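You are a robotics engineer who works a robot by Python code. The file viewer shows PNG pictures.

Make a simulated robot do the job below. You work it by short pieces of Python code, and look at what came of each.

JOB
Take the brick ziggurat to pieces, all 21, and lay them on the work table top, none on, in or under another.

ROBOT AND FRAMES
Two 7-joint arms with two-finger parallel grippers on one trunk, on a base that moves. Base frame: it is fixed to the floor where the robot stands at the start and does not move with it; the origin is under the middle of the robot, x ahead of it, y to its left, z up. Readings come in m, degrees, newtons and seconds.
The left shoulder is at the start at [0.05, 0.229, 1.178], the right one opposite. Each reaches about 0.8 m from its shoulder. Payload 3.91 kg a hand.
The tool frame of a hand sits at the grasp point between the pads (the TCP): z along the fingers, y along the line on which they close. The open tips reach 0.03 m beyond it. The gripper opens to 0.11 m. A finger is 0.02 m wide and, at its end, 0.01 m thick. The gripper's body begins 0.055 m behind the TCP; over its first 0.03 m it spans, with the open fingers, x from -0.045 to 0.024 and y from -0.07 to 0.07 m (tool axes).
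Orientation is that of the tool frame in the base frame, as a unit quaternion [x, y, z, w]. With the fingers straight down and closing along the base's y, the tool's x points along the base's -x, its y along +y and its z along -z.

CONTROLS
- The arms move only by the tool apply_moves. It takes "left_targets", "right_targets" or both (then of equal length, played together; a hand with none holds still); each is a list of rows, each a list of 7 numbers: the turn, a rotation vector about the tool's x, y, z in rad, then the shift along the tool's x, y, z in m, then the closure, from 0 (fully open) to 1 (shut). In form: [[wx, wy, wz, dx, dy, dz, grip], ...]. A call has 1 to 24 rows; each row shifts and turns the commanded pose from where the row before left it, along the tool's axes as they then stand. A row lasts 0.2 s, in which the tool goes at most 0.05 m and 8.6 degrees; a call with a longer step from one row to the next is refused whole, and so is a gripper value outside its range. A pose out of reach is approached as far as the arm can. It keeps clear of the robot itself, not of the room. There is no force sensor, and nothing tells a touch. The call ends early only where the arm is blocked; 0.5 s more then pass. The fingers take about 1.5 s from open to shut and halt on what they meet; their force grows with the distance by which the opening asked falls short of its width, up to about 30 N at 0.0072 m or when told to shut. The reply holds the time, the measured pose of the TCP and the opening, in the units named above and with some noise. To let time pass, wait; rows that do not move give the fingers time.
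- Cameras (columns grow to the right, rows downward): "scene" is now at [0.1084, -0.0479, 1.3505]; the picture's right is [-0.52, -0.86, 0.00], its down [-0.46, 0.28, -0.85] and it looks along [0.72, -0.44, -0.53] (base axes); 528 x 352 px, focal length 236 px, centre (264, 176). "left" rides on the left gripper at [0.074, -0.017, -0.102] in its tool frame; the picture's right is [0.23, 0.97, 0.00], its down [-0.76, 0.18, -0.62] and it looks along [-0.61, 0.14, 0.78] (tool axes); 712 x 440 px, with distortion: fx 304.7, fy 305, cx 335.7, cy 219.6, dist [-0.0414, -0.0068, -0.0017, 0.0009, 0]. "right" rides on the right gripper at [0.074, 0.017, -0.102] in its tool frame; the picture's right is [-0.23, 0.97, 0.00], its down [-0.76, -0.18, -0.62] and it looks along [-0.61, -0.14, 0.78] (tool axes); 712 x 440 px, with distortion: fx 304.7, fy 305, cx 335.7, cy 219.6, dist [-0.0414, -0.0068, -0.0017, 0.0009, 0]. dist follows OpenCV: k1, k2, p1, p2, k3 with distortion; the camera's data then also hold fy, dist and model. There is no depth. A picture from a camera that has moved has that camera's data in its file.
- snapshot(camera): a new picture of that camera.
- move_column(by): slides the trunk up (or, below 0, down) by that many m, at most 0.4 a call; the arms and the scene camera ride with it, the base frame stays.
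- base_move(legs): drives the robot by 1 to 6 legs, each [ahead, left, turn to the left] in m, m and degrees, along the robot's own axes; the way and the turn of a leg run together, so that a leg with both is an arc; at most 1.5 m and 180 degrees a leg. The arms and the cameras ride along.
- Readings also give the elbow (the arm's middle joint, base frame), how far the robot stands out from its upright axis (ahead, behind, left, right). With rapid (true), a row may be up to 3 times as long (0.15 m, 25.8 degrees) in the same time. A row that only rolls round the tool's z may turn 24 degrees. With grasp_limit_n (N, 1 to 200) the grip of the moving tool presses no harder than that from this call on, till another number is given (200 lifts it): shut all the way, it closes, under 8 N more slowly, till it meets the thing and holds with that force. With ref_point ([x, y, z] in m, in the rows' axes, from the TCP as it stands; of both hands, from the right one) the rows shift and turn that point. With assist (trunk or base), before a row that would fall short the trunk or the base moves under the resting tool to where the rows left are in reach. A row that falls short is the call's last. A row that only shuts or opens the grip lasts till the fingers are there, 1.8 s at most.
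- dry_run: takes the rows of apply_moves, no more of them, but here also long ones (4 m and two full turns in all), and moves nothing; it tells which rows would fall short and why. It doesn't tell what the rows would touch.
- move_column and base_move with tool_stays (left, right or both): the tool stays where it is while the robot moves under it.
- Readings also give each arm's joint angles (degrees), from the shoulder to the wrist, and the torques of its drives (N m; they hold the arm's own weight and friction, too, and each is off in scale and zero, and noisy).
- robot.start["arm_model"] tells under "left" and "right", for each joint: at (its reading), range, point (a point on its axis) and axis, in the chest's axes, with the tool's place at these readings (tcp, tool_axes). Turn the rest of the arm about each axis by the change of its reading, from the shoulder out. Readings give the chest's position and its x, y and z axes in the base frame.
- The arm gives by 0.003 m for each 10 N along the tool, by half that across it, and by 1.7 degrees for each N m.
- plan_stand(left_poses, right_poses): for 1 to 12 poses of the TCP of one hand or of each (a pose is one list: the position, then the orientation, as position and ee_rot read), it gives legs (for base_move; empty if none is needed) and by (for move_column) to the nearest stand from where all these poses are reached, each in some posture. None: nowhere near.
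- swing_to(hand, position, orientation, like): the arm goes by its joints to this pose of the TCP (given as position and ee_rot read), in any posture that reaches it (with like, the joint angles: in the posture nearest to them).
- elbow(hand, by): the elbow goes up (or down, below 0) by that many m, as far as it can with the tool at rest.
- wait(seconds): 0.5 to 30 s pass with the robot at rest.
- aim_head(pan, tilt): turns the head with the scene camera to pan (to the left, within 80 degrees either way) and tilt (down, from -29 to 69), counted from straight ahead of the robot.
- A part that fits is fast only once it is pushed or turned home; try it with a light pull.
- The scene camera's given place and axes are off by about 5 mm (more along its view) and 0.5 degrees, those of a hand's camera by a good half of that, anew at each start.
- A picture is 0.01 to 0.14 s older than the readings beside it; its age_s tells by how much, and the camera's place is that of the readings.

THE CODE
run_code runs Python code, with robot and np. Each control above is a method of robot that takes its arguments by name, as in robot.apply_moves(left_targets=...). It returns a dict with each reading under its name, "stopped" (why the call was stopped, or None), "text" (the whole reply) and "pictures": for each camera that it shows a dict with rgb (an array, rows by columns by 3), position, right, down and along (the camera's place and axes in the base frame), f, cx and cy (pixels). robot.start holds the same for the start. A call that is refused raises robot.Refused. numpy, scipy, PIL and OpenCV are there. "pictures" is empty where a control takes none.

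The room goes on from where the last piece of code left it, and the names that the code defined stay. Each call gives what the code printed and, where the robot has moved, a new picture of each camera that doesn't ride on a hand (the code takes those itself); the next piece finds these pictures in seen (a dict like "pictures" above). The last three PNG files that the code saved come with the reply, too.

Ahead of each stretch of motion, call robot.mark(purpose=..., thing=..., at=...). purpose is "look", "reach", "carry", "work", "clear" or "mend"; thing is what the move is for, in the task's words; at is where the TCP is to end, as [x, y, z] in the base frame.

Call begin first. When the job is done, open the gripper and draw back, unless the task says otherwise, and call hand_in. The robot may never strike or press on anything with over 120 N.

Request:
begin()

```text
The code runs in /workdir/runs/start0.
t: 0.0
left_position: [0.4103, -0.0745, 1.1172]
left_ee_rot: [0.0, 1.0, 0.0, 0.001]
left_width: 0.1099
left_joint angles: [105.8, 1.4, -85.3, 81.5, -75.0, 97.1, -98.2]
left_joint torques: [12.49, 2.05, 5.33, -1.04, -0.1, -0.03, -0.09]
left_elbow: [0.3479, 0.2153, 1.264]
right_position: [0.3164, -0.3613, 1.1123]
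right_ee_rot: [-0.001, 1.0, 0.0, 0.0]
right_width: 0.1097
right_joint angles: [68.5, 81.6, -40.3, 123.7, -76.0, 115.2, -136.1]
right_joint torques: [5.9, 3.28, 4.72, -0.71, 0.07, -0.05, -0.24]
right_elbow: [0.1101, -0.5344, 1.1718]
trunk travel left (down, up): [-0.398, 0.105]
robot x, y, heading: [0.0006, -0.002, -0.1]
stands out: [0.455, 0.295, 0.295, 0.6]
chest position: [0.0011, -0.0005, 1.1779]
chest axes: [[1.0, 0.0, 0.0], [0.0, 1.0, 0.0], [0.0, 0.0, 1.0]]
head pan, tilt: [-31.2, 32.2]
at 0 s; pictures: scene
```

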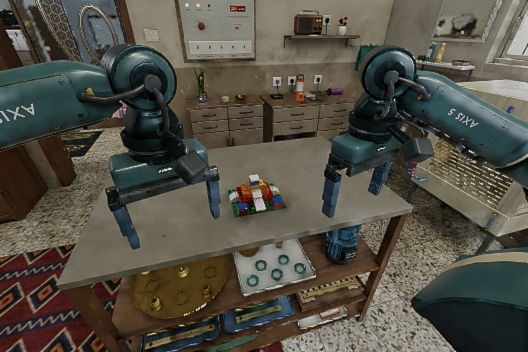

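```python
import numpy as np, cv2
from PIL import Image
print(robot.start.keys())
for k,v in robot.start.items():
    if k not in('pictures','text'): print(k,v)
P={}
for c in ['scene','left','right']:
    r=robot.snapshot(camera=c)
    p=r['pictures'][c]; P[c]=p
    print(c,{k:v for k,v in p.items() if k!='rgb'})
Image.fromarray(P['scene']['rgb'][150:250,200:320]).resize((1200,1000),Image.BICUBIC).save('a.png')
Image.fromarray(P['left']['rgb']).resize((1424,880),Image.BICUBIC).save('b.png')
Image.fromarray(P['right']['rgb']).resize((1424,880),Image.BICUBIC).save('c.png')
```

```text
dict_keys(['stopped', 'text', 't', 'left_position', 'left_ee_rot', 'left_width', 'left_joint angles', 'left_joint torques', 'left_elbow', 'right_position', 'right_ee_rot', 'right_width', 'right_joint angles', 'right_joint torques', 'right_elbow', 'trunk travel left (down, up)', 'robot x, y, heading', 'stands out', 'chest position', 'chest axes', 'head pan, tilt', 'pictures', 'arm_model'])
stopped None
t 0.0
left_position [0.4103, -0.0745, 1.1172]
left_ee_rot [0.0, 1.0, 0.0, 0.001]
left_width 0.1099
left_joint angles [105.8, 1.4, -85.3, 81.5, -75.0, 97.1, -98.2]
left_joint torques [12.49, 2.05, 5.33, -1.04, -0.1, -0.03, -0.09]
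left_elbow [0.3479, 0.2153, 1.264]
right_position [0.3164, -0.3613, 1.1123]
right_ee_rot [-0.001, 1.0, 0.0, 0.0]
right_width 0.1097
right_joint angles [68.5, 81.6, -40.3, 123.7, -76.0, 115.2, -136.1]
right_joint torques [5.9, 3.28, 4.72, -0.71, 0.07, -0.05, -0.24]
right_elbow [0.1101, -0.5344, 1.1718]
trunk travel left (down, up) [-0.398, 0.105]
robot x, y, heading [0.0006, -0.002, -0.1]
stands out [0.455, 0.295, 0.295, 0.6]
chest position [0.0011, -0.0005, 1.1779]
chest axes [[1.0, 0.0, 0.0], [0.0, 1.0, 0.0], [0.0, 0.0, 1.0]]
head pan, tilt [-31.2, 32.2]
arm_model {'left': {'at': [105.81, 1.39, -85.28, 81.53, -75.01, 97.15, -98.16], 'range': [[-66.0, 170.0], [-23.0, 147.0], [-147.0, 147.0], [2.0, 144.0], [-164.0, 164.0], [-115.0, 115.0], [-172.0, 172.0]], 'point': [[0.05, 0.1646, 0.0], [0.05, 0.229, 0.0], [0.1395, 0.2313, 0.0253], [0.3482, 0.2166, 0.0861], [0.3809, 0.1258, 0.1033], [0.41, -0.0745, 0.1288], [0.41, -0.0746, 0.0738]], 'axis': [[0.0, -1.0, 0.0], [-0.2724, 0.0, 0.9622], [-0.9619, -0.0243, -0.2723], [0.2734, -0.0822, -0.9584], [-0.1426, 0.9819, -0.1249], [0.9896, 0.1437, 0.0002], [-0.0002, 0.0005, 1.0]], 'slides': [False, False, False, False, False, False, False], 'tcp': [0.4101, -0.0746, -0.0612], 'tool_axes': [[-1.0, -0.0018, -0.0002], [-0.0018, 1.0, -0.0005], [0.0002, -0.0005, -1.0]]}, 'right': {'at': [68.53, 81.63, -40.3, 123.71, -75.98, 115.16, -136.13], 'range': [[-66.0, 170.0], [-23.0, 147.0], [-147.0, 147.0], [2.0, 144.0], [-164.0, 164.0], [-115.0, 115.0], [-172.0, 172.0]], 'point': [[0.05, -0.1646, 0.0], [0.05, -0.229, 0.0], [0.0626, -0.321, -0.005], [0.1095, -0.5338, -0.007], [0.1841, -0.489, 0.0382], [0.3172, -0.361, 0.1249], [0.3172, -0.361, 0.0699]], 'axis': [[0.0, -1.0, 0.0], [-0.3659, 0.0, -0.9306], [0.1354, -0.9894, -0.0532], [-0.4655, -0.111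, 0.8781], [0.6524, 0.6274, 0.4252], [-0.693, 0.7209, -0.0003], [0.0002, -0.0003, -1.0]], 'slides': [False, False, False, False, False, False, False], 'tcp': [0.3172, -0.3611, -0.0651], 'tool_axes': [[-1.0, 0.0001, -0.0002], [0.0001, 1.0, -0.0003], [0.0002, -0.0003, -1.0]]}}
scene {'position': array([ 0.1084, -0.0479,  1.3505]), 'right': array([-0.5181, -0.8553,  0.    ]), 'down': array([-0.4553,  0.2758, -0.8466]), 'along': array([ 0.7241, -0.4386, -0.5323]), 'f': 236.5, 'cx': 264.0, 'cy': 176.0, 'age_s': 0.019}
left {'position': array([ 0.3364, -0.0923,  1.219 ]), 'right': array([-0.2293,  0.9733,  0.002 ]), 'down': array([0.7615, 0.1781, 0.6232]), 'along': array([ 0.6062,  0.1444, -0.7821]), 'f': 304.7, 'cx': 335.7, 'cy': 219.6, 'fy': 305.0, 'dist': array([-0.0414, -0.0068, -0.0017,  0.0009,  0.    ]), 'model': 'radial', 'age_s': 0.024}
right {'position': array([ 0.2437, -0.3445,  1.2159]), 'right': array([2.267e-01, 9.739e-01, 1.000e-04]), 'down': array([ 0.7614, -0.1773,  0.6236]), 'along': array([ 0.6073, -0.1413, -0.7817]), 'f': 304.7, 'cx': 335.7, 'cy': 219.6, 'fy': 305.0, 'dist': array([-0.0414, -0.0068, -0.0017,  0.0009,  0.    ]), 'model': 'radial', 'age_s': 0.046}
at 0 s; pictures: a.png, b.png, c.png
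```

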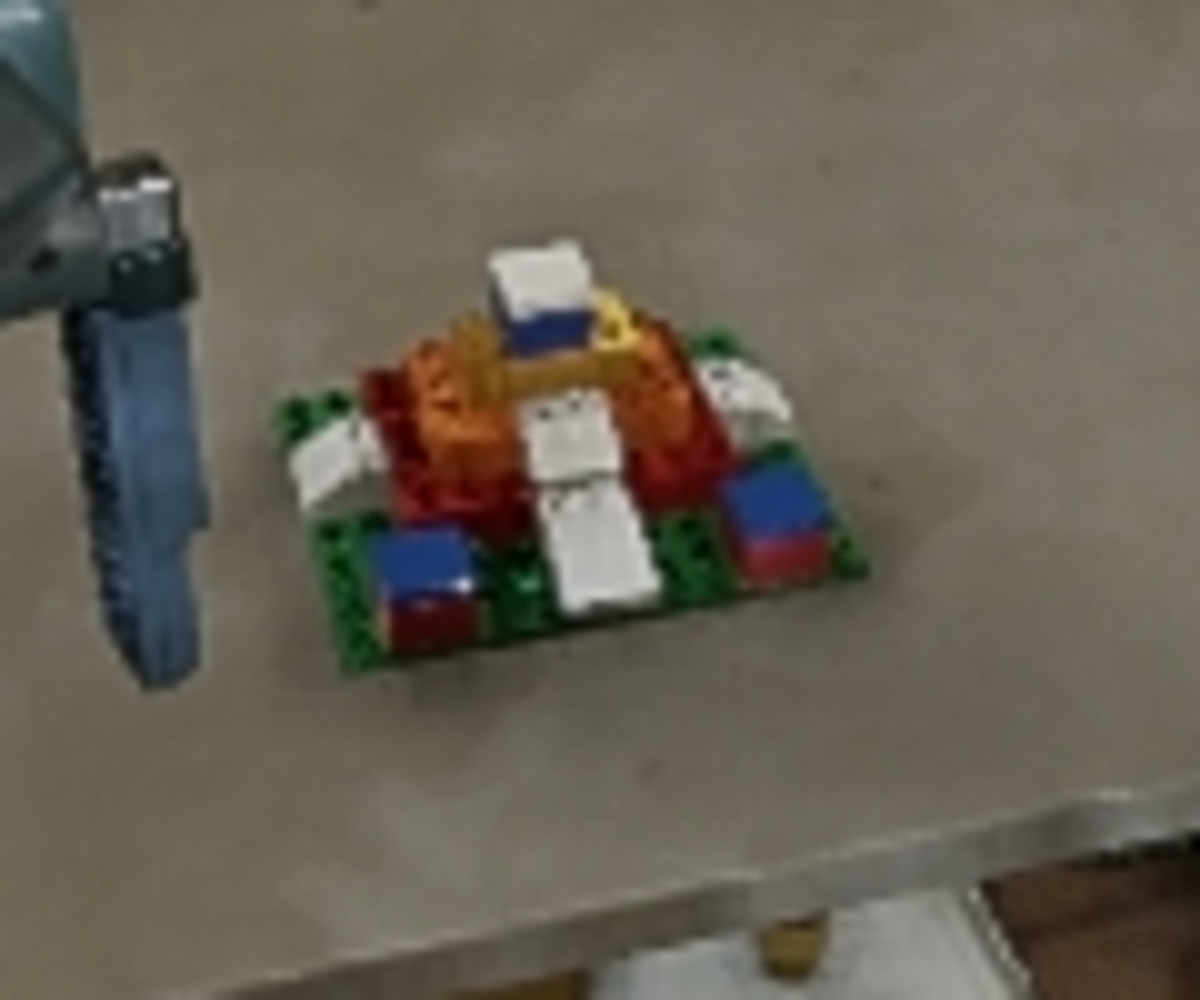

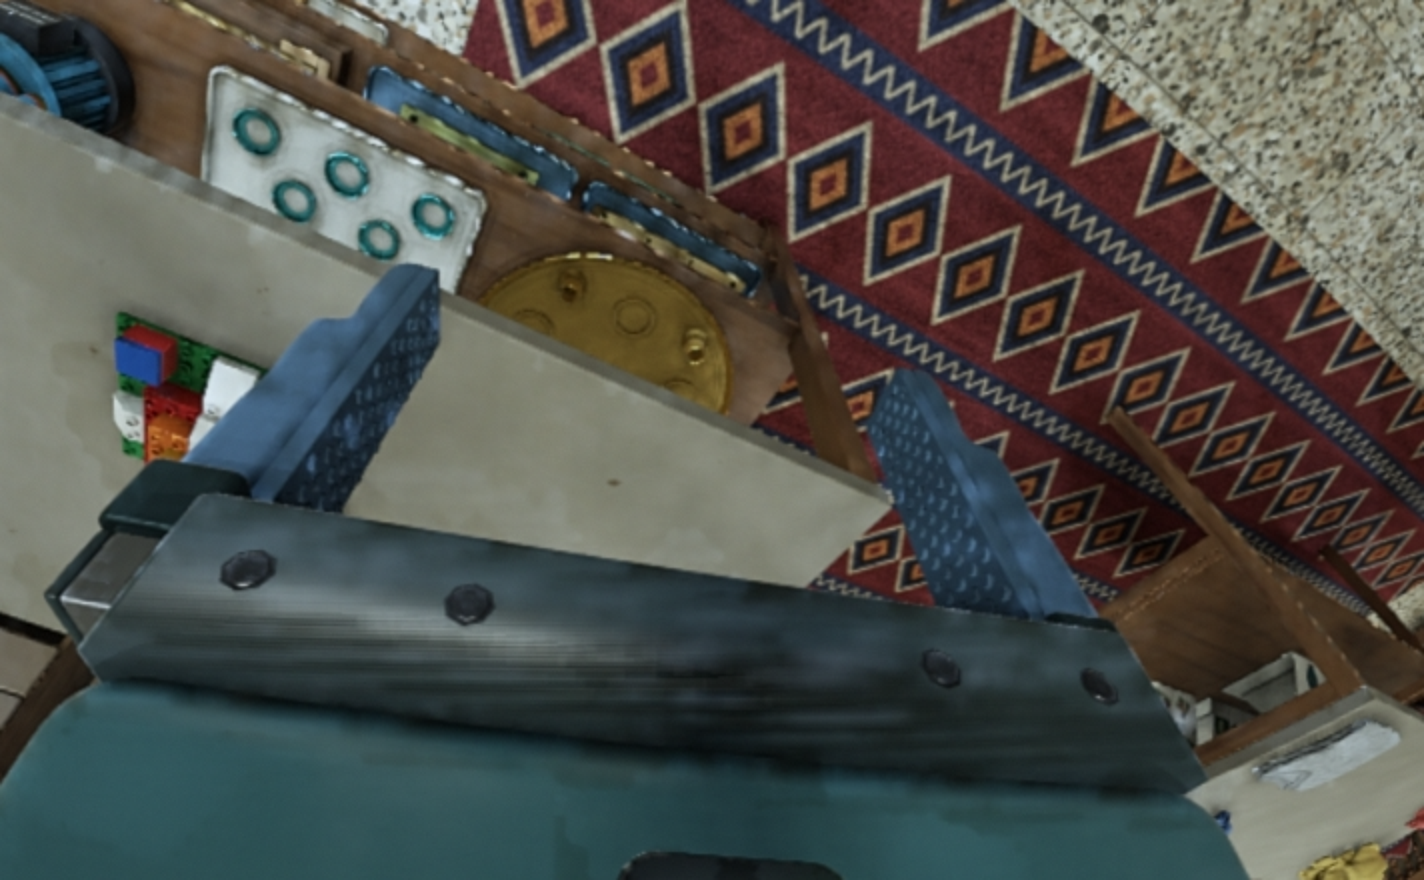

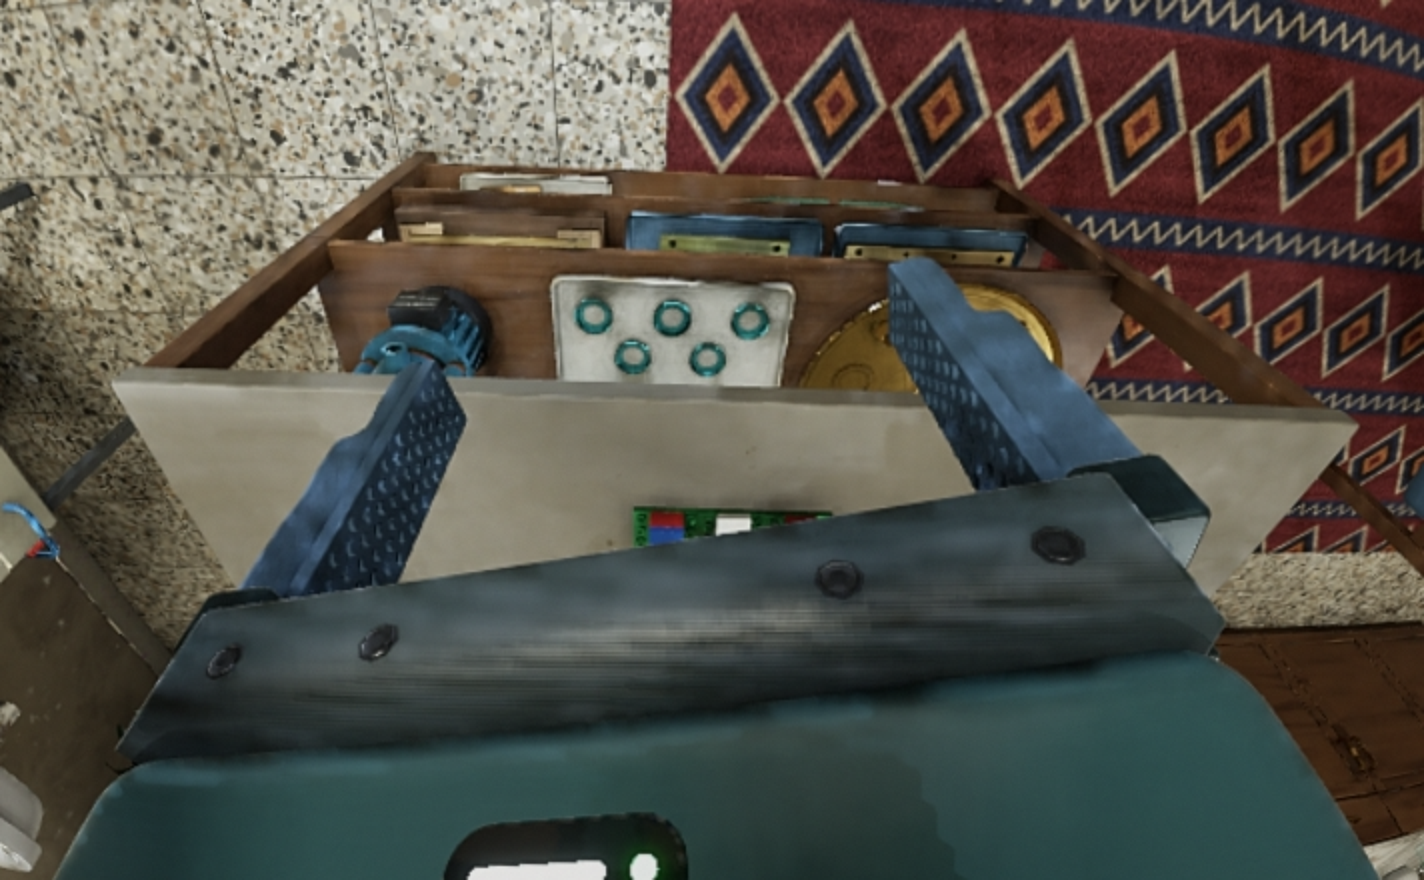

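```python
from scipy.spatial.transform import Rotation as Rot
from scipy.optimize import least_squares
def Kd(p):
    K=np.array([[p['f'],0,p['cx']],[0,p.get('fy',p['f']),p['cy']],[0,0,1.]])
    d=np.array(p.get('dist',np.zeros(5)),float)
    return K,d
def Rc(p):
    R=np.array([p['right'],p['down'],p['along']],float)
    u,s,vt=np.linalg.svd(R); return u@vt
def ray(p,uv):
    K,d=Kd(p)
    x=cv2.undistortPoints(np.array([[uv]],float),K,d)[0,0]
    v=Rc(p).T@np.array([x[0],x[1],1]); return np.array(p['position']),v/np.linalg.norm(v)
def proj(p,X):
    K,d=Kd(p); X=np.atleast_2d(np.array(X,float))
    Y=(X-p['position'])@Rc(p).T
    return cv2.projectPoints(Y.reshape(-1,1,3),np.zeros(3),np.zeros(3),K,d)[0].reshape(-1,2)
def onz(p,uv,z):
    o,v=ray(p,uv); return o+v*(z-o[2])/v[2]
def tri(obs):
    A=np.zeros((3,3));b=np.zeros(3)
    for p,uv in obs:
        o,v=ray(p,uv);M=np.eye(3)-np.outer(v,v);A+=M;b+=M@o
    X=np.linalg.solve(A,b)
    return X,[np.round(proj(p,X)[0]-uv,1) for p,uv in obs]
np.set_printoptions(precision=4,suppress=True,linewidth=150)
S,L,R_=P['scene'],P['left'],P['right']
print(tri([(S,(286.3,206.8)),(R_,(316.5,253.5)),(L,(59,156.5))]))
print(tri([(S,(412,208)),(R_,(56.5,190))]))
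print(tri([(S,(58,285)),(R_,(678,211)),(L,(446,248.5))]))
Image.fromarray(P['scene']['rgb']).resize((1584,1056),Image.BICUBIC).save('a.png')
Image.fromarray(P['left']['rgb'][140:250,40:160]).resize((1200,1100),Image.BICUBIC).save('b.png')
```

```text
(array([ 0.6484, -0.476 ,  0.788 ]), [array([ 1. , -0.6]), array([ 0.7, -1. ]), array([1.7, 1.2])])
(array([ 0.4187, -0.9206,  0.7522]), [array([ 1.6, -0.2]), array([3.5, 0.6])])
(array([0.7024, 0.2187, 0.7833]), [array([-0. , -0.1]), array([ 0.9, -2.9]), array([-1.6,  2.3])])
at 0 s; pictures: a.png, b.png
```

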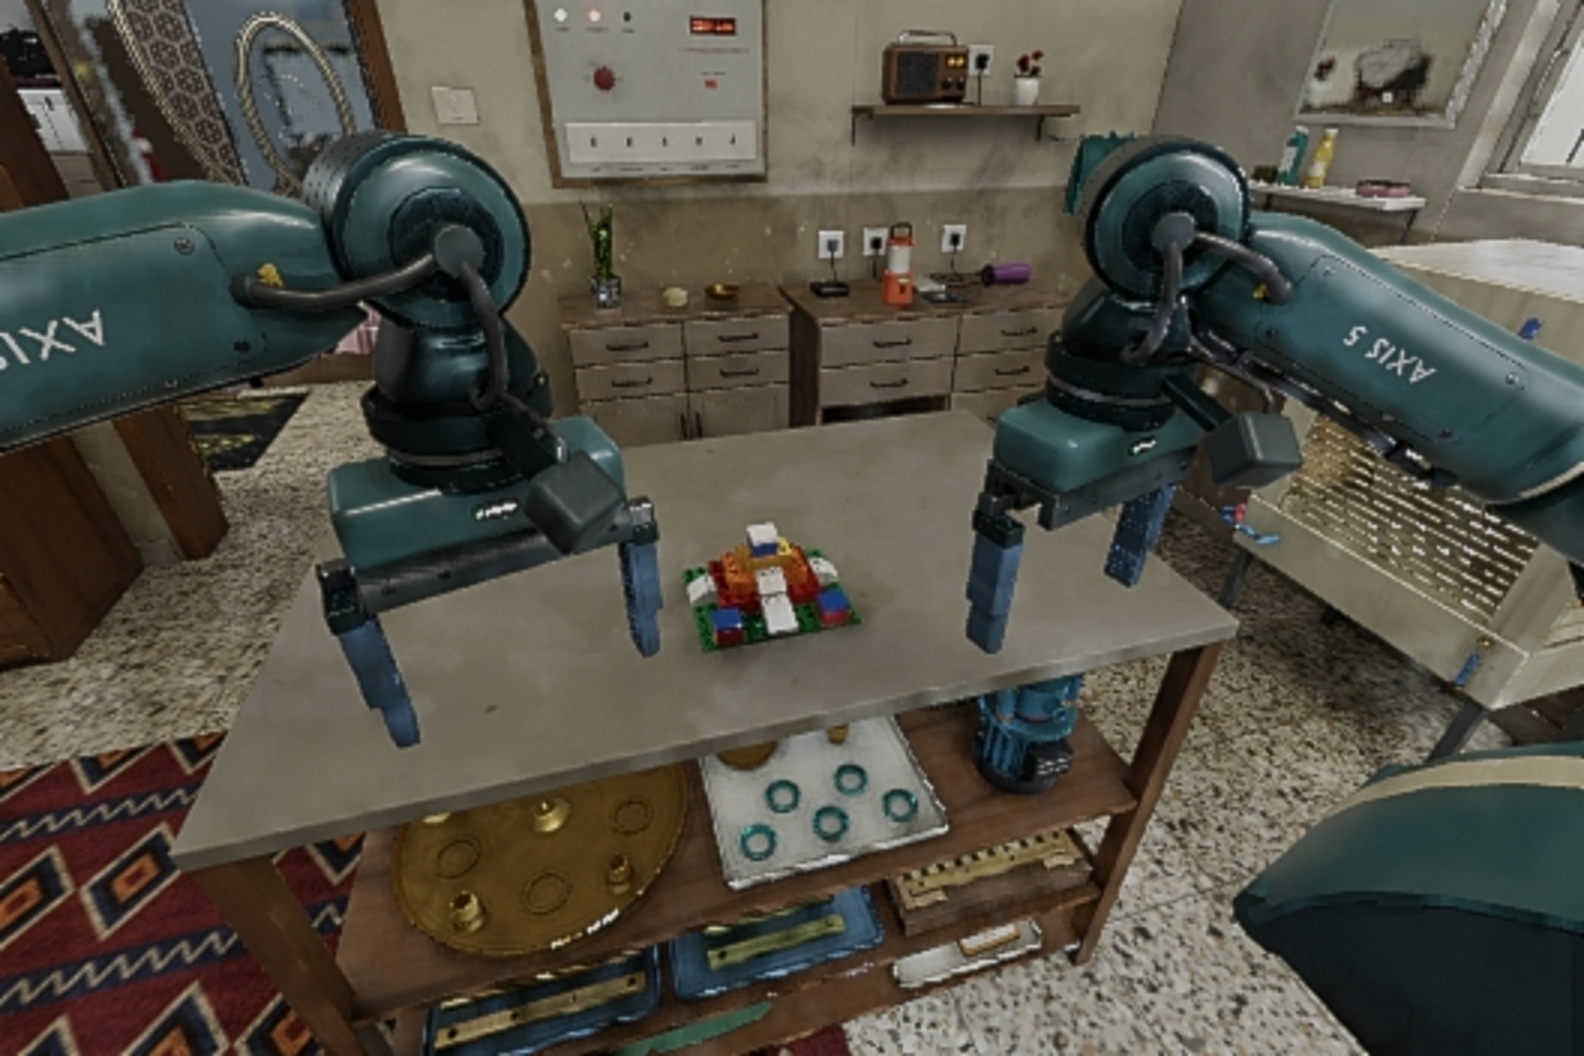

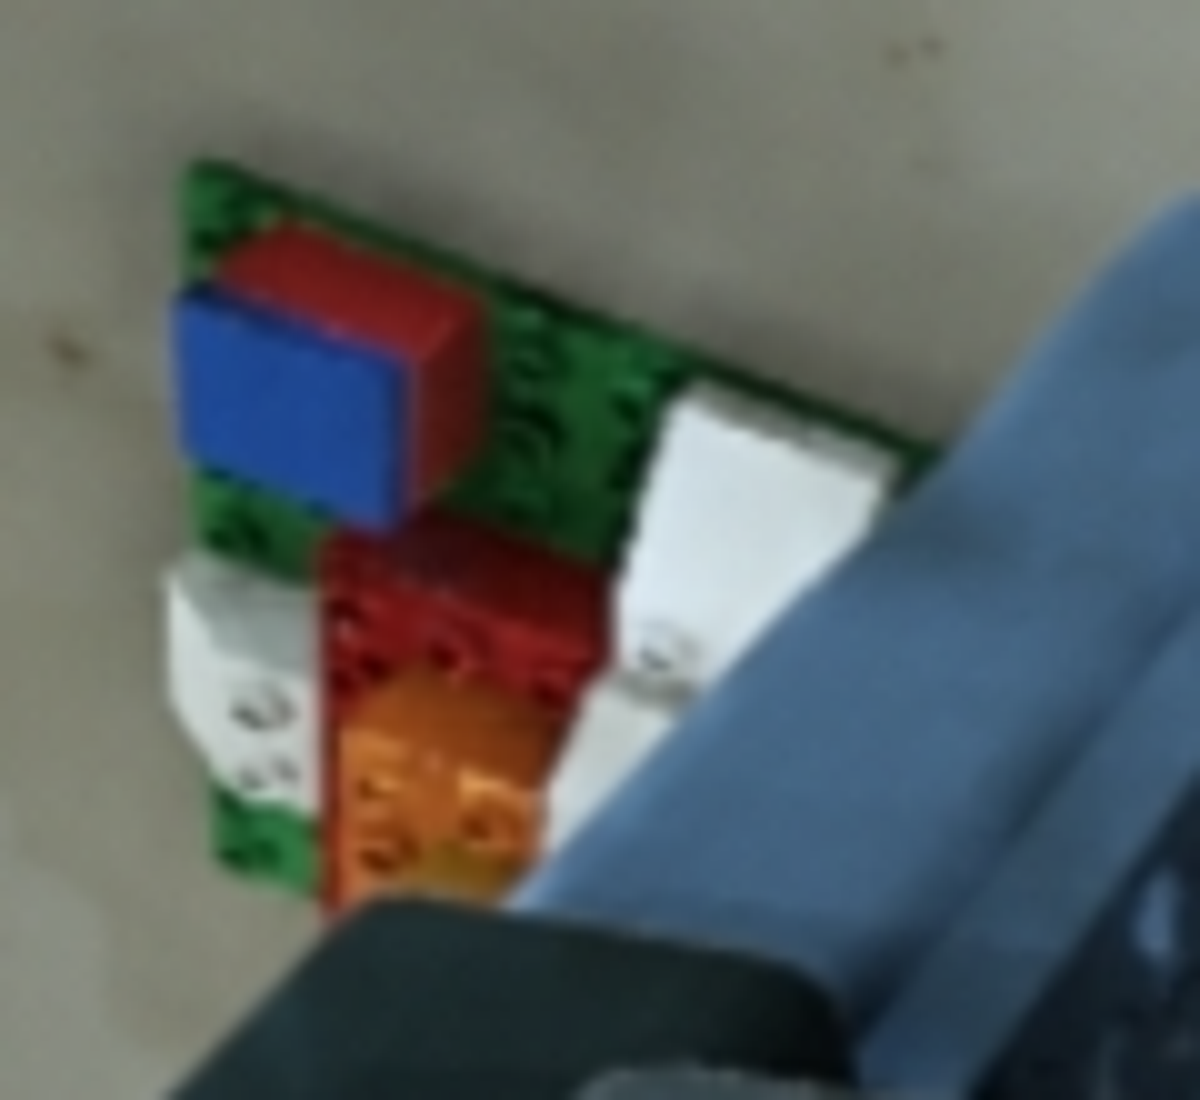

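```python
z=0.783
for n,uv in dict(FL=(58,284),FR=(412,207.5),BR=(321,136.5),BL=(111,158),pFL=(234.3,217.2),pFR=(286.8,207.3),pBL=(227.3,190),pBR=(272.5,183.2)).items():
    print(n,onz(S,uv,z))
for uv in [(56.5,190),(678,211),(316.5,253.5),(415,257)]: print(onz(R_,uv,z))
for uv in [(446,248.5),(59,156.5),(61.5,226.5)]: print(onz(L,uv,z))
print(robot.start['text'])
```

```text
FL [0.7059 0.2191 0.783 ]
FR [ 0.4068 -0.8724  0.783 ]
BR [ 1.0887 -1.0508  0.783 ]
BL [1.4353 0.0658 0.783 ]
pFL [ 0.701  -0.2843  0.783 ]
pFR [ 0.6491 -0.4747  0.783 ]
pBL [ 0.866 -0.33   0.783]
pBR [ 0.8117 -0.5166  0.783 ]
[ 0.4043 -0.888   0.783 ]
[0.7101 0.2204 0.783 ]
[ 0.6556 -0.4797  0.783 ]
[ 0.7106 -0.2885  0.783 ]
[0.6961 0.2192 0.783 ]
[ 0.6502 -0.4827  0.783 ]
[ 0.814  -0.5282  0.783 ]
t: 0.0
left_position: [0.4103, -0.0745, 1.1172]
left_ee_rot: [0.0, 1.0, 0.0, 0.001]
left_width: 0.1099
left_joint angles: [105.8, 1.4, -85.3, 81.5, -75.0, 97.1, -98.2]
left_joint torques: [12.49, 2.05, 5.33, -1.04, -0.1, -0.03, -0.09]
left_elbow: [0.3479, 0.2153, 1.264]
right_position: [0.3164, -0.3613, 1.1123]
right_ee_rot: [-0.001, 1.0, 0.0, 0.0]
right_width: 0.1097
right_joint angles: [68.5, 81.6, -40.3, 123.7, -76.0, 115.2, -136.1]
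right_joint torques: [5.9, 3.28, 4.72, -0.71, 0.07, -0.05, -0.24]
right_elbow: [0.1101, -0.5344, 1.1718]
trunk travel left (down, up): [-0.398, 0.105]
robot x, y, heading: [0.0006, -0.002, -0.1]
stands out: [0.455, 0.295, 0.295, 0.6]
chest position: [0.0011, -0.0005, 1.1779]
chest axes: [[1.0, 0.0, 0.0], [0.0, 1.0, 0.0], [0.0, 0.0, 1.0]]
head pan, tilt: [-31.2, 32.2]
at 0 s; pictures: none, as the robot has not moved
```

```python
th=np.radians(-15.3); U=np.array([np.cos(th),np.sin(th),0]); V=np.array([-np.sin(th),np.cos(th),0])
def uvz(X): return np.array([X@U,X@V,X[2]])
print('foot',uvz(onz(S,(1083/3,962/3),0)), uvz(onz(R_,(425/2,155/2),0)), uvz(onz(R_,(997/2,183/2),0)))
X,e=tri([(S,(1238/3,516/3)),(R_,(20,273))]);print('side thing',uvz(X),e)
print('side thing leg',uvz(onz(S,(1420/3,775/3),0)),uvz(onz(S,(1228/3,605/3),0)))
X,e=tri([(S,(1135/3,805/3)),(R_,(332/2,243/2))]);print('shelf',uvz(X),e)
AM=robot.start['arm_model']
def fk(h,q,full=False):
    m=AM[h];R=np.eye(3);t=np.zeros(3);pts=[]
    for i in range(7):
        a=np.array(m['axis'][i]);a=a/np.linalg.norm(a);p=np.array(m['point'][i])
        pts.append(R@p+t)
        Ri=Rot.from_rotvec(a*np.radians(q[i]-m['at'][i])).as_matrix()
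        t=t+R@(p-Ri@p);R=R@Ri
    out=(R@np.array(m['tcp'])+t, R@np.array(m['tool_axes']).T)
    return out+(np.array(pts),) if full else out
def ik(h,pos,Rm,q0,w=1e-4):
    rg=np.array(AM[h]['range'],float)
    def f(q):
        p,R=fk(h,q)
        return np.r_[p-pos,0.2*Rot.from_matrix(R.T@Rm).as_rotvec(),w*np.radians(q-q0)]
    s=least_squares(f,np.clip(q0,rg[:,0]+1,rg[:,1]-1),bounds=(rg[:,0],rg[:,1]),max_nfev=60)
    return s.x,np.linalg.norm(s.fun[:6])
def down(yaw):  # fingers down, camera on the robot's side at yaw 0
    return Rot.from_euler('z',yaw,degrees=True).as_matrix()@np.diag([-1.,1,-1])
q0=np.array(AM['right']['at'])
for x in (0.45,0.55,0.6):
  for y in (-0.05,-0.15):
    for yaw in (-90,0,90,180):
        q,e=ik('right',np.array([x,y,0.83-1.14]),down(yaw),q0)
        print(x,y,yaw,q.round(),round(e,4))
```

```text
foot [ 0.617  -0.7085  0.    ] [ 0.6301 -0.7212  0.    ] [0.6374 0.3758 0.    ]
side thing [ 0.9745 -1.126   0.6776] [array([ 1. , -1.6]), array([ 3.3, -2.5])]
side thing leg [ 0.7596 -1.7036  0.    ] [ 1.3942 -1.764   0.    ]
shelf [ 0.6532 -0.7313  0.3894] [array([0.2, 0.1]), array([0.3, 0.3])]
0.45 -0.05 -90 [  63.   21.  -77.   91. -115.   93.  -23.] 0.0
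0.45 -0.05 0 [  63.   21.  -77.   91. -115.   94. -113.] 0.0
0.45 -0.05 90 [ 111.    5. -140.  103.  -90.   40. -172.] 0.0449
0.45 -0.05 180 [  56.   18.  -67.   92. -122.  100.   64.] 0.0
0.45 -0.15 -90 [  52.   34.  -62.   99. -120.   99.  -34.] 0.0
0.45 -0.15 0 [  59.   36.  -71.   99. -114.   93. -121.] 0.0
0.45 -0.15 90 [ 114.   18. -147.  111. -101.   38. -172.] 0.0511
0.45 -0.15 180 [  51.   33.  -60.   99. -121.  100.   55.] 0.0
0.55 -0.05 -90 [  68.   10.  -73.   62. -115.   90.  -42.] 0.0
0.55 -0.05 0 [  68.   10.  -75.   62. -114.   89. -131.] 0.0
0.55 -0.05 90 [ 110.    0. -147.   90.  -91.   31. -172.] 0.0823
0.55 -0.05 180 [  61.    7.  -60.   62. -127.   96.   45.] 0.0
0.55 -0.15 -90 [  61.   23.  -62.   71. -120.   95.  -50.] 0.0
0.55 -0.15 0 [  65.   24.  -70.   71. -114.   91. -138.] 0.0
0.55 -0.15 90 [ 109.   15. -147.   97. -104.   34. -172.] 0.0865
0.55 -0.15 180 [  61.   23.  -62.   71. -120.   95.   40.] 0.0
0.6 -0.05 -90 [  72.   -0.  -74.   37. -113.   85.  -54.] 0.0
0.6 -0.05 0 [  73.    0.  -77.   37. -110.   84. -144.] 0.0
0.6 -0.05 90 [ 107.    0. -147.   82.  -94.   31. -172.] 0.1013
0.6 -0.05 180 [  70.   -1.  -65.   37. -122.   88.   34.] 0.0
0.6 -0.15 -90 [  67.   15.  -65.   51. -119.   90.  -59.] 0.0
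0.6 -0.15 0 [  70.   16.  -72.   51. -113.   87. -148.] 0.0
0.6 -0.15 90 [ 107.   14. -147.   89. -105.   32. -172.] 0.1044
0.6 -0.15 180 [  69.   15.  -69.   51. -115.   88.   32.] 0.0
at 0 s; pictures: none, as the robot has not moved
```

```python
goal=0.315*U-0.10*V
d=goal[:2]-np.array([0.0006,-0.002]); t=np.radians(-15.2)
Vm=np.array([[np.sin(t),-(1-np.cos(t))],[1-np.cos(t),np.sin(t)]])/t
a=np.linalg.solve(Vm,d);print(a)
robot.mark(purpose='reach',thing='brick ziggurat',at=[0.653,-0.36,1.117])
r=robot.base_move(legs=[[float(a[0]),float(a[1]),-15.2]]);print(r['text'])
r=robot.aim_head(pan=-12,tilt=50);ST=r
def snap(c):
    global ST
    r=robot.snapshot(camera=c); return r['pictures'][c]
def save(p,name,box=None,s=2):
    im=p['rgb'] if isinstance(p,dict) else p
    if box: im=im[box[1]:box[3],box[0]:box[2]]
    Image.fromarray(im).resize((int(im.shape[1]*s),int(im.shape[0]*s)),Image.BICUBIC).save(name)
P1={c:snap(c) for c in ['scene','left','right']}
save(P1['left'],'a.png');save(P1['right'],'b.png')
```

```text
[ 0.2988 -0.1398]
t: 2.3
left_position: [0.6574, -0.3522, 1.1181]
left_ee_rot: [0.125, 0.992, -0.001, 0.0]
left_width: 0.1099
left_joint angles: [105.8, 1.4, -85.3, 81.5, -75.0, 97.2, -98.2]
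left_joint torques: [12.24, 2.3, 5.37, -1.02, -0.14, -0.13, 0.06]
left_elbow: [0.6733, -0.0575, 1.2642]
right_position: [0.4966, -0.606, 1.1137]
right_ee_rot: [0.127, 0.992, 0.0, 0.001]
right_width: 0.1097
right_joint angles: [68.5, 81.6, -40.3, 123.7, -76.0, 115.2, -136.1]
right_joint torques: [6.18, 3.58, 4.78, -0.49, -0.01, -0.09, -0.23]
right_elbow: [0.2526, -0.7234, 1.1716]
trunk travel left (down, up): [-0.398, 0.105]
robot x, y, heading: [0.2793, -0.179, -14.6]
stands out: [0.454, 0.295, 0.295, 0.6]
chest position: [0.2795, -0.1768, 1.1772]
chest axes: [[0.9679, -0.2515, 0.0007], [0.2515, 0.9679, -0.0006], [-0.0005, 0.0007, 1.0]]
head pan, tilt: [-31.2, 32.1]
at 4 s; pictures: scene, a.png, b.png
```

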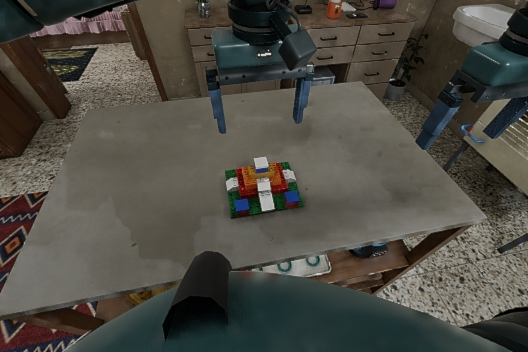

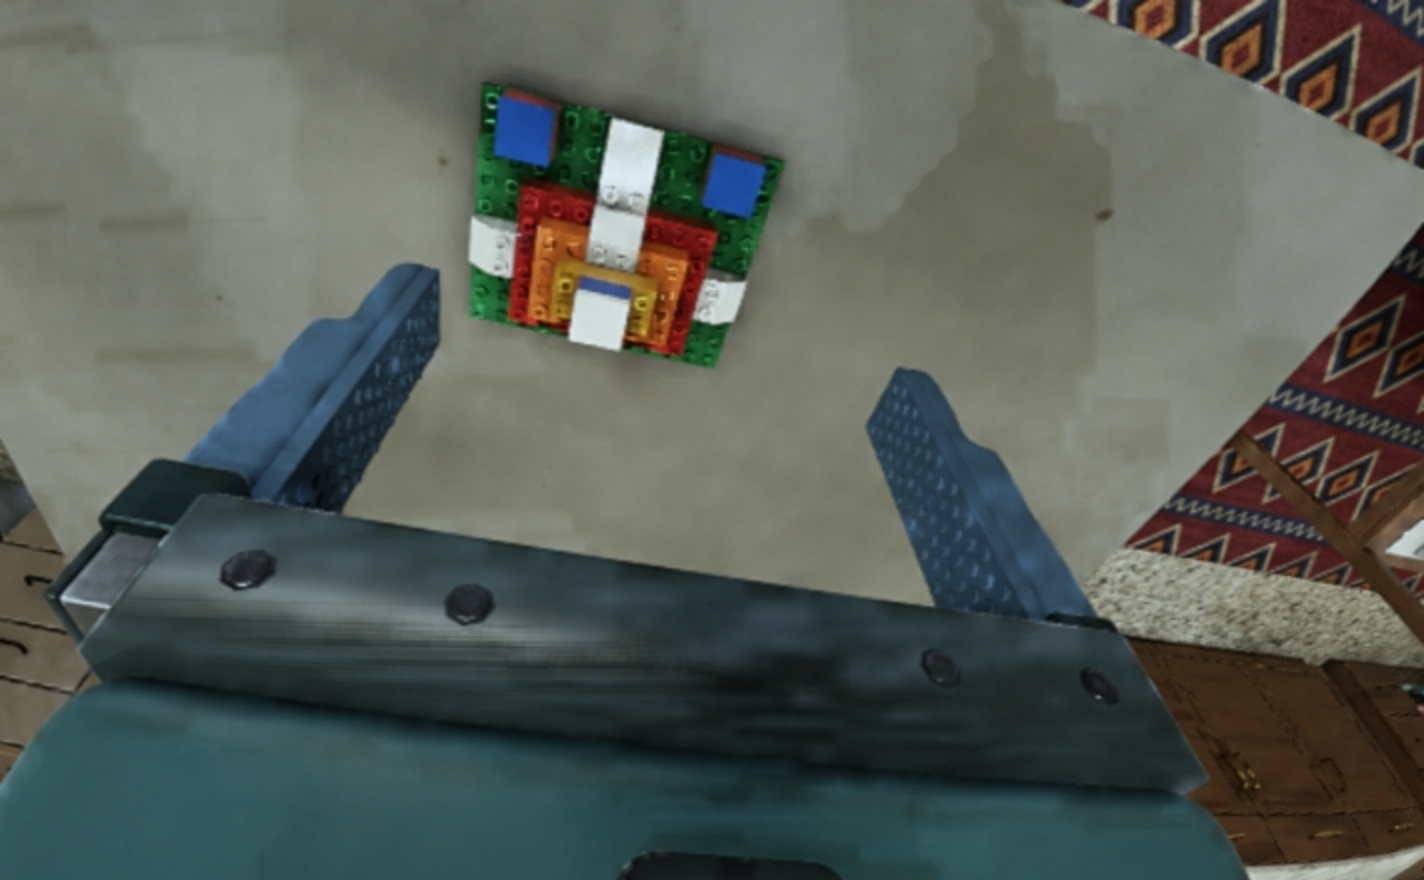

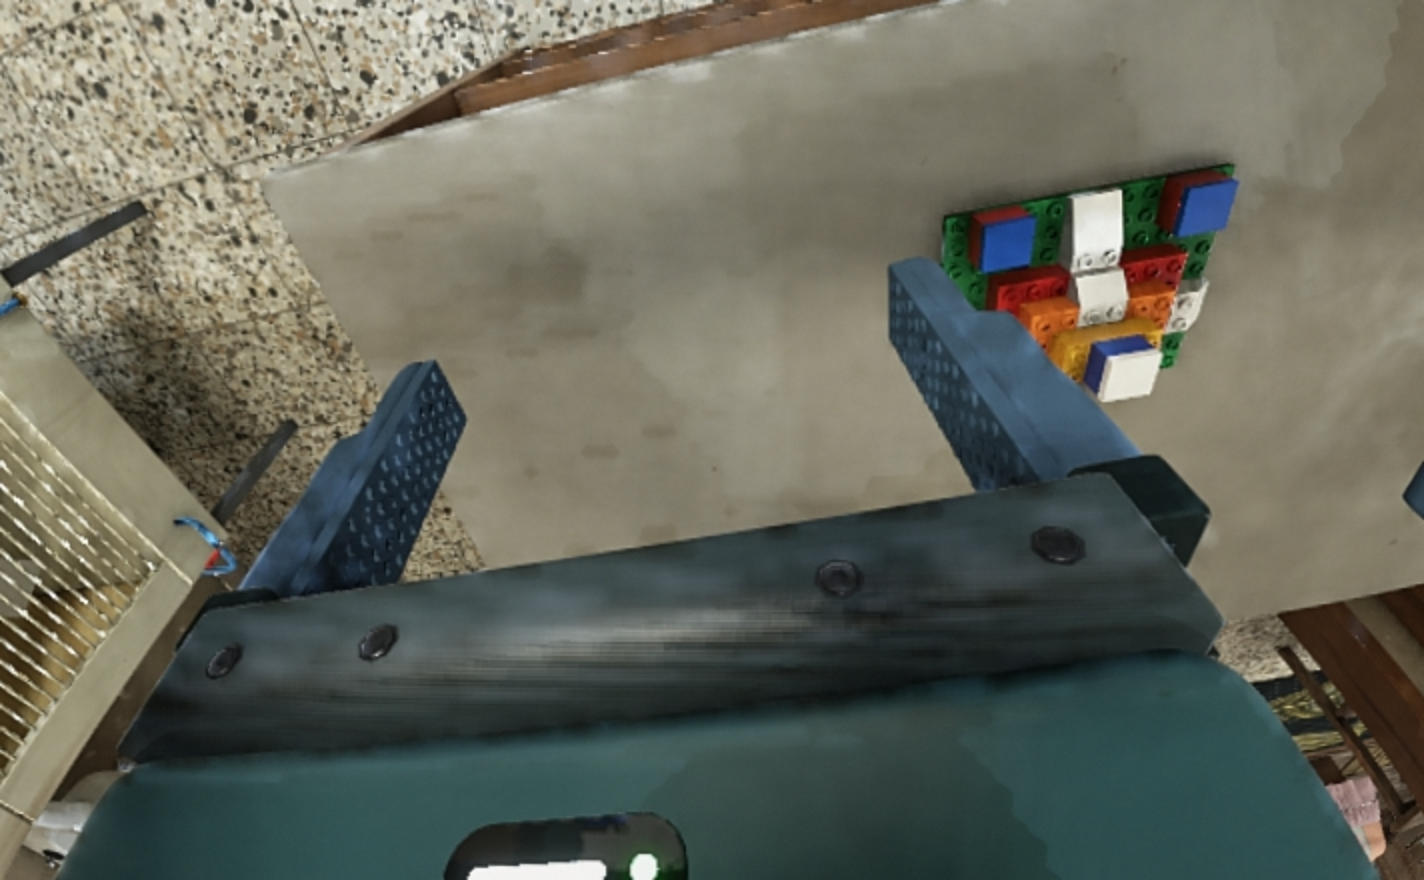

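```python
def snapavg(c,n=5):
    ps=[snap(c) for _ in range(n)]
    p=dict(ps[-1]); p['rgb']=np.mean([q['rgb'].astype(float) for q in ps],0).round().astype(np.uint8)
    for k in ('position','right','down','along'): p[k]=np.mean([q[k] for q in ps],0)
    return p
P1={c:snapavg(c) for c in ['scene','left','right']}
def gam(im,g=0.7): return (255*(im/255.)**g).astype(np.uint8)
save(gam(P1['left']['rgb']),'a.png',(225,30,405,195),7)
save(gam(P1['right']['rgb']),'b.png',(460,70,630,210),7)
save(gam(P1['scene']['rgb']),'c.png',(215,145,315,225),12)
```

```text
at 4 s; pictures: a.png, b.png, c.png
```

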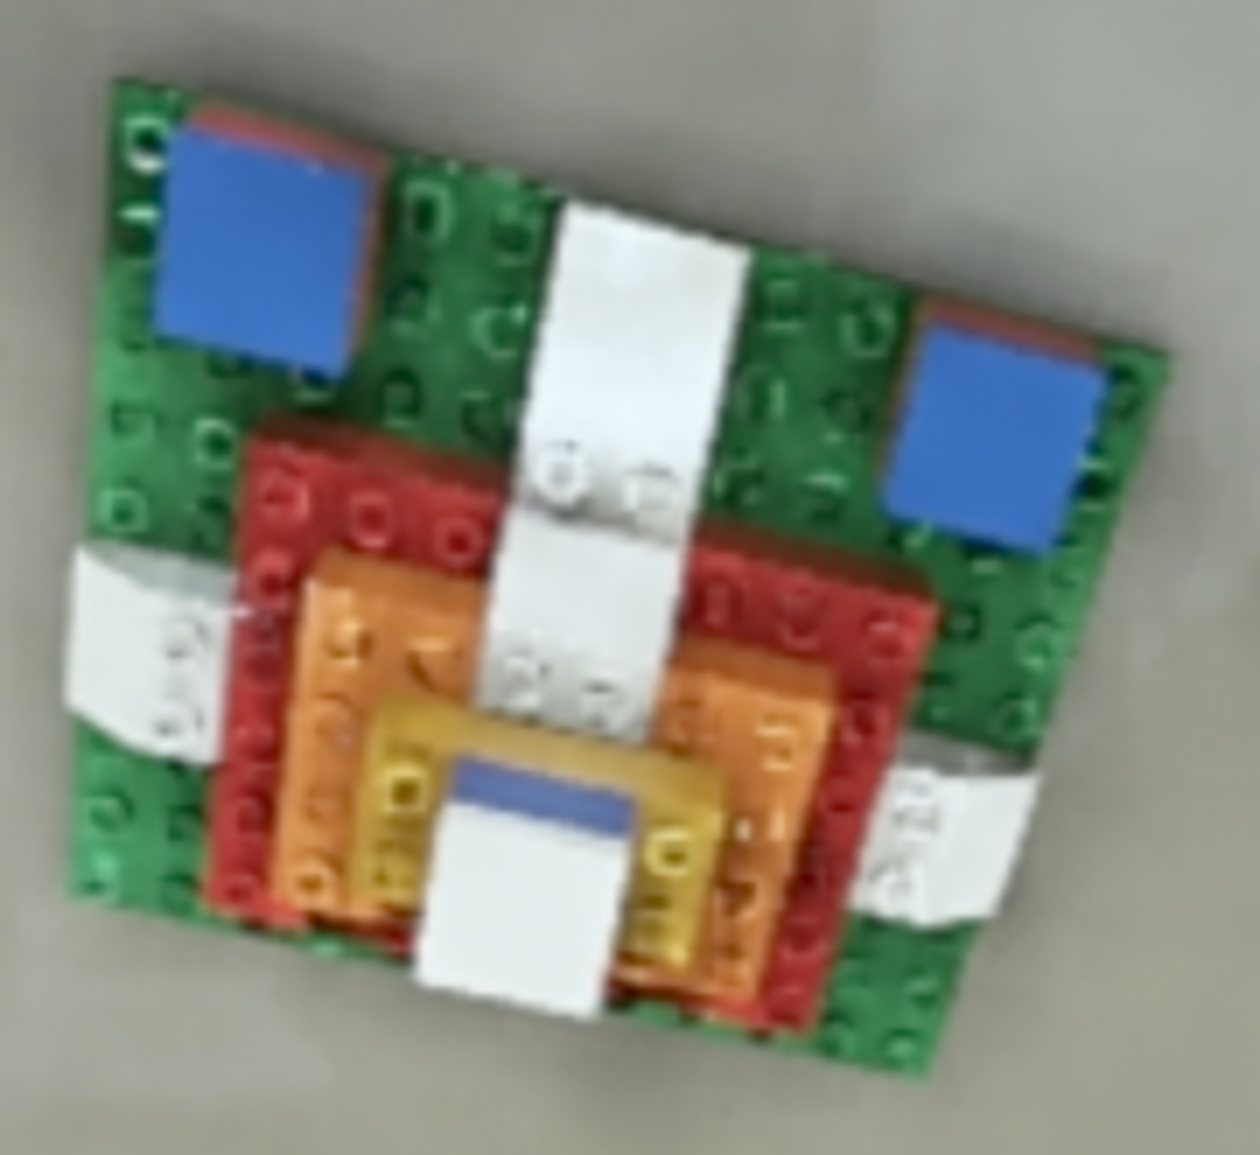

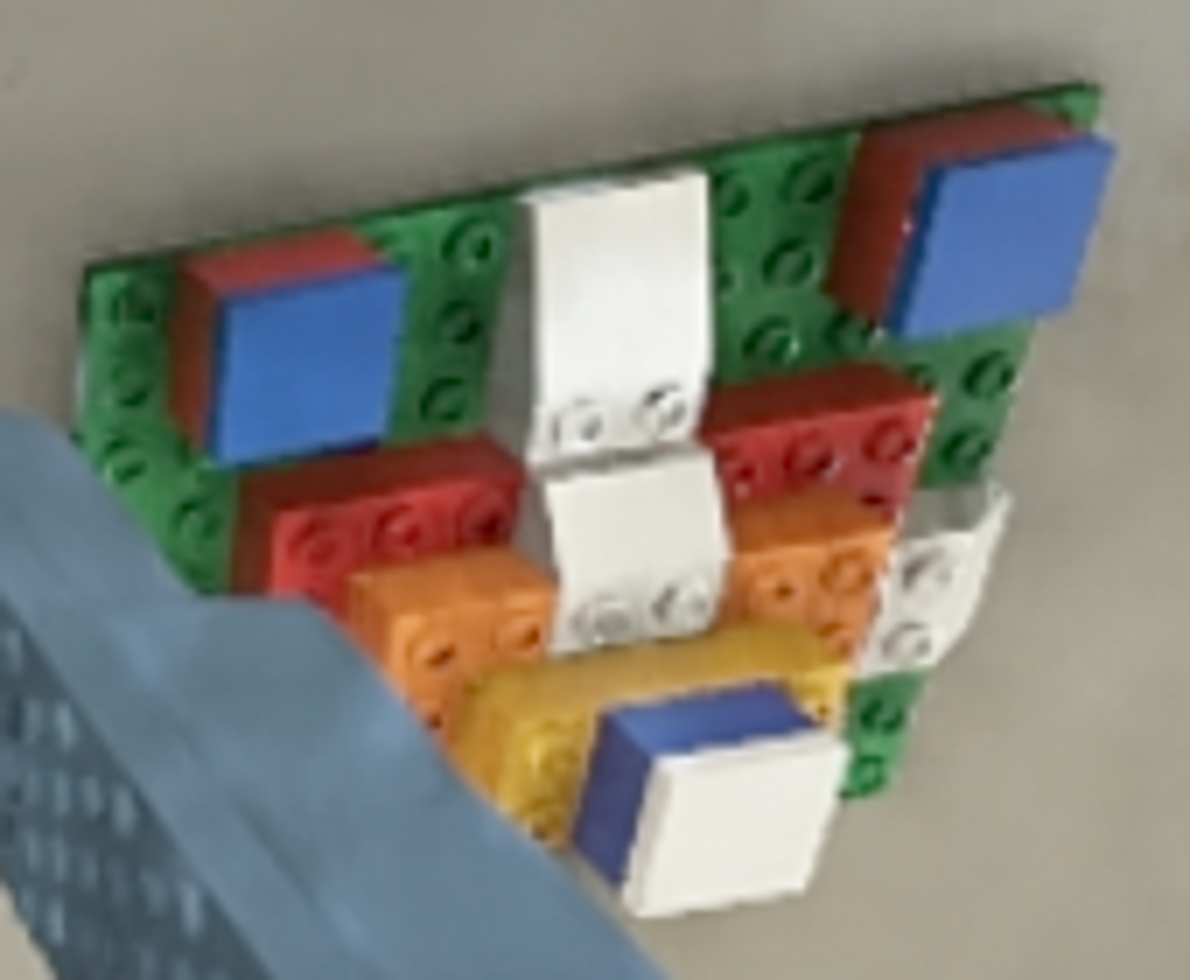

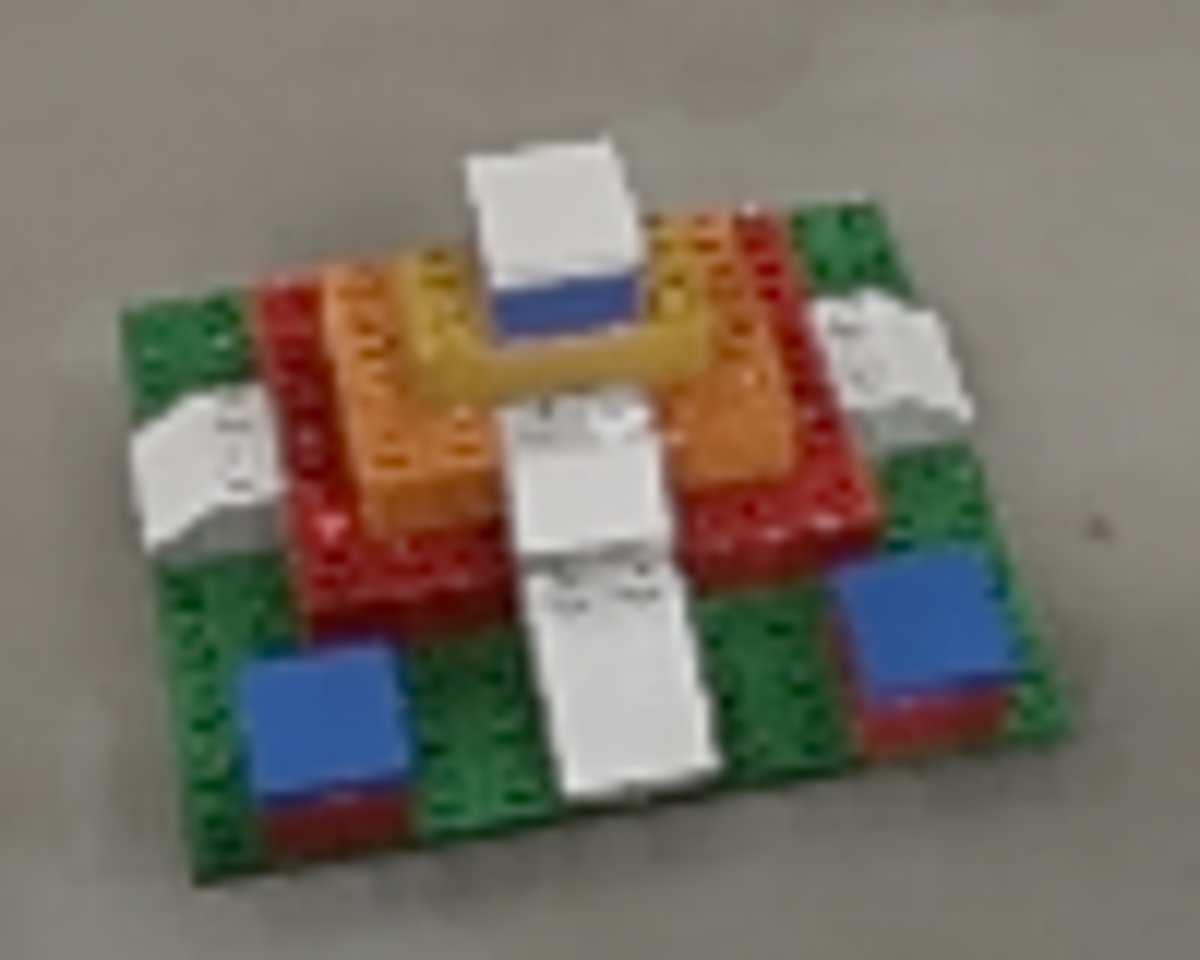

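```python
def cp(off,s,uv): return np.array(off)+(np.array(uv)+0.5)/s-0.5
obsL=[((0,-6,'p'),(113,75)),((0,6,'p'),(1172,352)),((10,6,'p'),(928,1080)),((10,-6,'p'),(68,897)),
((0,-5,'t'),(175,122)),((0,-3,'t'),(370,175)),((2,-3,'t'),(345,378)),((2,-5,'t'),(155,332)),
((0,3,'t'),(930,322)),((0,5,'t'),(1108,372)),((2,5,'t'),(1048,555)),((2,3,'t'),(880,515)),
((5,-1,'w'),(447,800)),((5,1,'w'),(630,843)),((7,1,'w'),(598,1020)),((7,-1,'w'),(415,980)),
((3,-4,'r'),(250,440)),((3,4,'r'),(940,605)),((9,4,'r'),(808,1035)),((9,-4,'r'),(203,908))]
obsR=[((0,-6,'p'),(85,272)),((0,6,'p'),(1100,88)),((10,6,'p'),(890,795)),
((0,-5,'t'),(228,305)),((0,-3,'t'),(403,268)),((2,-3,'t'),(388,435)),((2,-5,'t'),(220,465)),
((0,3,'t'),(940,172)),((0,5,'t'),(1115,140)),((2,5,'t'),(1068,312)),((2,3,'t'),(902,338)),
((5,-1,'w'),(665,765)),((5,1,'w'),(848,740)),((7,1,'w'),(808,890)),((7,-1,'w'),(640,917)),
((3,-4,'r'),(275,515)),((3,4,'r'),(935,395))]
obsS=[((0,6,'p'),(193,880)),((0,-6,'p'),(1075,735)),((10,6,'p'),(120,310)),((10,-6,'p'),(875,200)),
((0,5,'t'),(255,800)),((0,3,'t'),(412,775)),((2,3,'t'),(392,640)),((2,5,'t'),(238,665)),
((0,-3,'t'),(870,692)),((0,-5,'t'),(1020,668)),((2,-5,'t'),(975,545)),((2,-3,'t'),(830,568)),
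((7,1,'w'),(467,158)),((7,-1,'w'),(610,138))]
OB=[(P1['left'],m,cp((225,30),7,u),1) for m,u in obsL]+[(P1['right'],m,cp((460,70),7,u),1) for m,u in obsR]+[(P1['scene'],m,cp((215,145),12,u),0.3) for m,u in obsS]
def res(x):
    R=Rot.from_euler('z',x[3]).as_matrix();H=dict(p=0,t=x[5],w=x[6],r=x[7]);o=[]
    for p,m,uv,w in OB:
        X=x[:3]+R@np.array([m[0]*x[4],m[1]*x[4],H[m[2]]])
        o.append(w*(proj(p,X)[0]-uv))
    return np.concatenate(o)
s=least_squares(res,[0.68,-0.38,0.787,-0.26,0.016,0.025,0.083,0.019],x_scale=0.01)
print(s.x,np.degrees(s.x[3]));print(s.fun.reshape(-1,2).round(1).T)
```

```text
[ 0.6637 -0.3753  0.7982 -0.2669  0.0162  0.027   0.0849  0.0202] -15.289518184722748
[[-0.  -0.4 -0.6 -0.1 -0.6 -0.6 -0.5  0.1 -0.5 -0.5 -0.3 -0.6 -0.8 -0.1 -0.7 -0.1 -0.4 -0.8 -0.3 -0.1  0.6  0.6 -0.4  0.2  0.8 -0.4 -0.8  0.7  0.7
   0.1 -0.3  0.8  0.2 -0.5 -0.9  0.2  0.6  0.   0.1  0.1  0.3  0.1  0.1 -0.   0.   0.1  0.1  0.1  0.2  0.1  0.2]
 [ 1.   1.3  0.4  0.4  1.5  1.   0.3  0.3  1.1  0.8  0.3 -0.2  1.9  1.8 -0.5 -0.3 -0.1  0.3  0.6  0.2 -0.7 -1.7 -1.5 -1.  -0.6 -0.9 -0.6 -1.1 -1.
  -1.1 -0.6  0.4 -0.5 -1.4 -1.1 -1.2 -1.4 -0.2 -0.4 -0.2 -0.2 -0.3 -0.3 -0.1 -0.1 -0.2 -0.2 -0.1 -0.1 -0.1 -0.1]]
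at 4 s; pictures: none, as the robot has not moved
```

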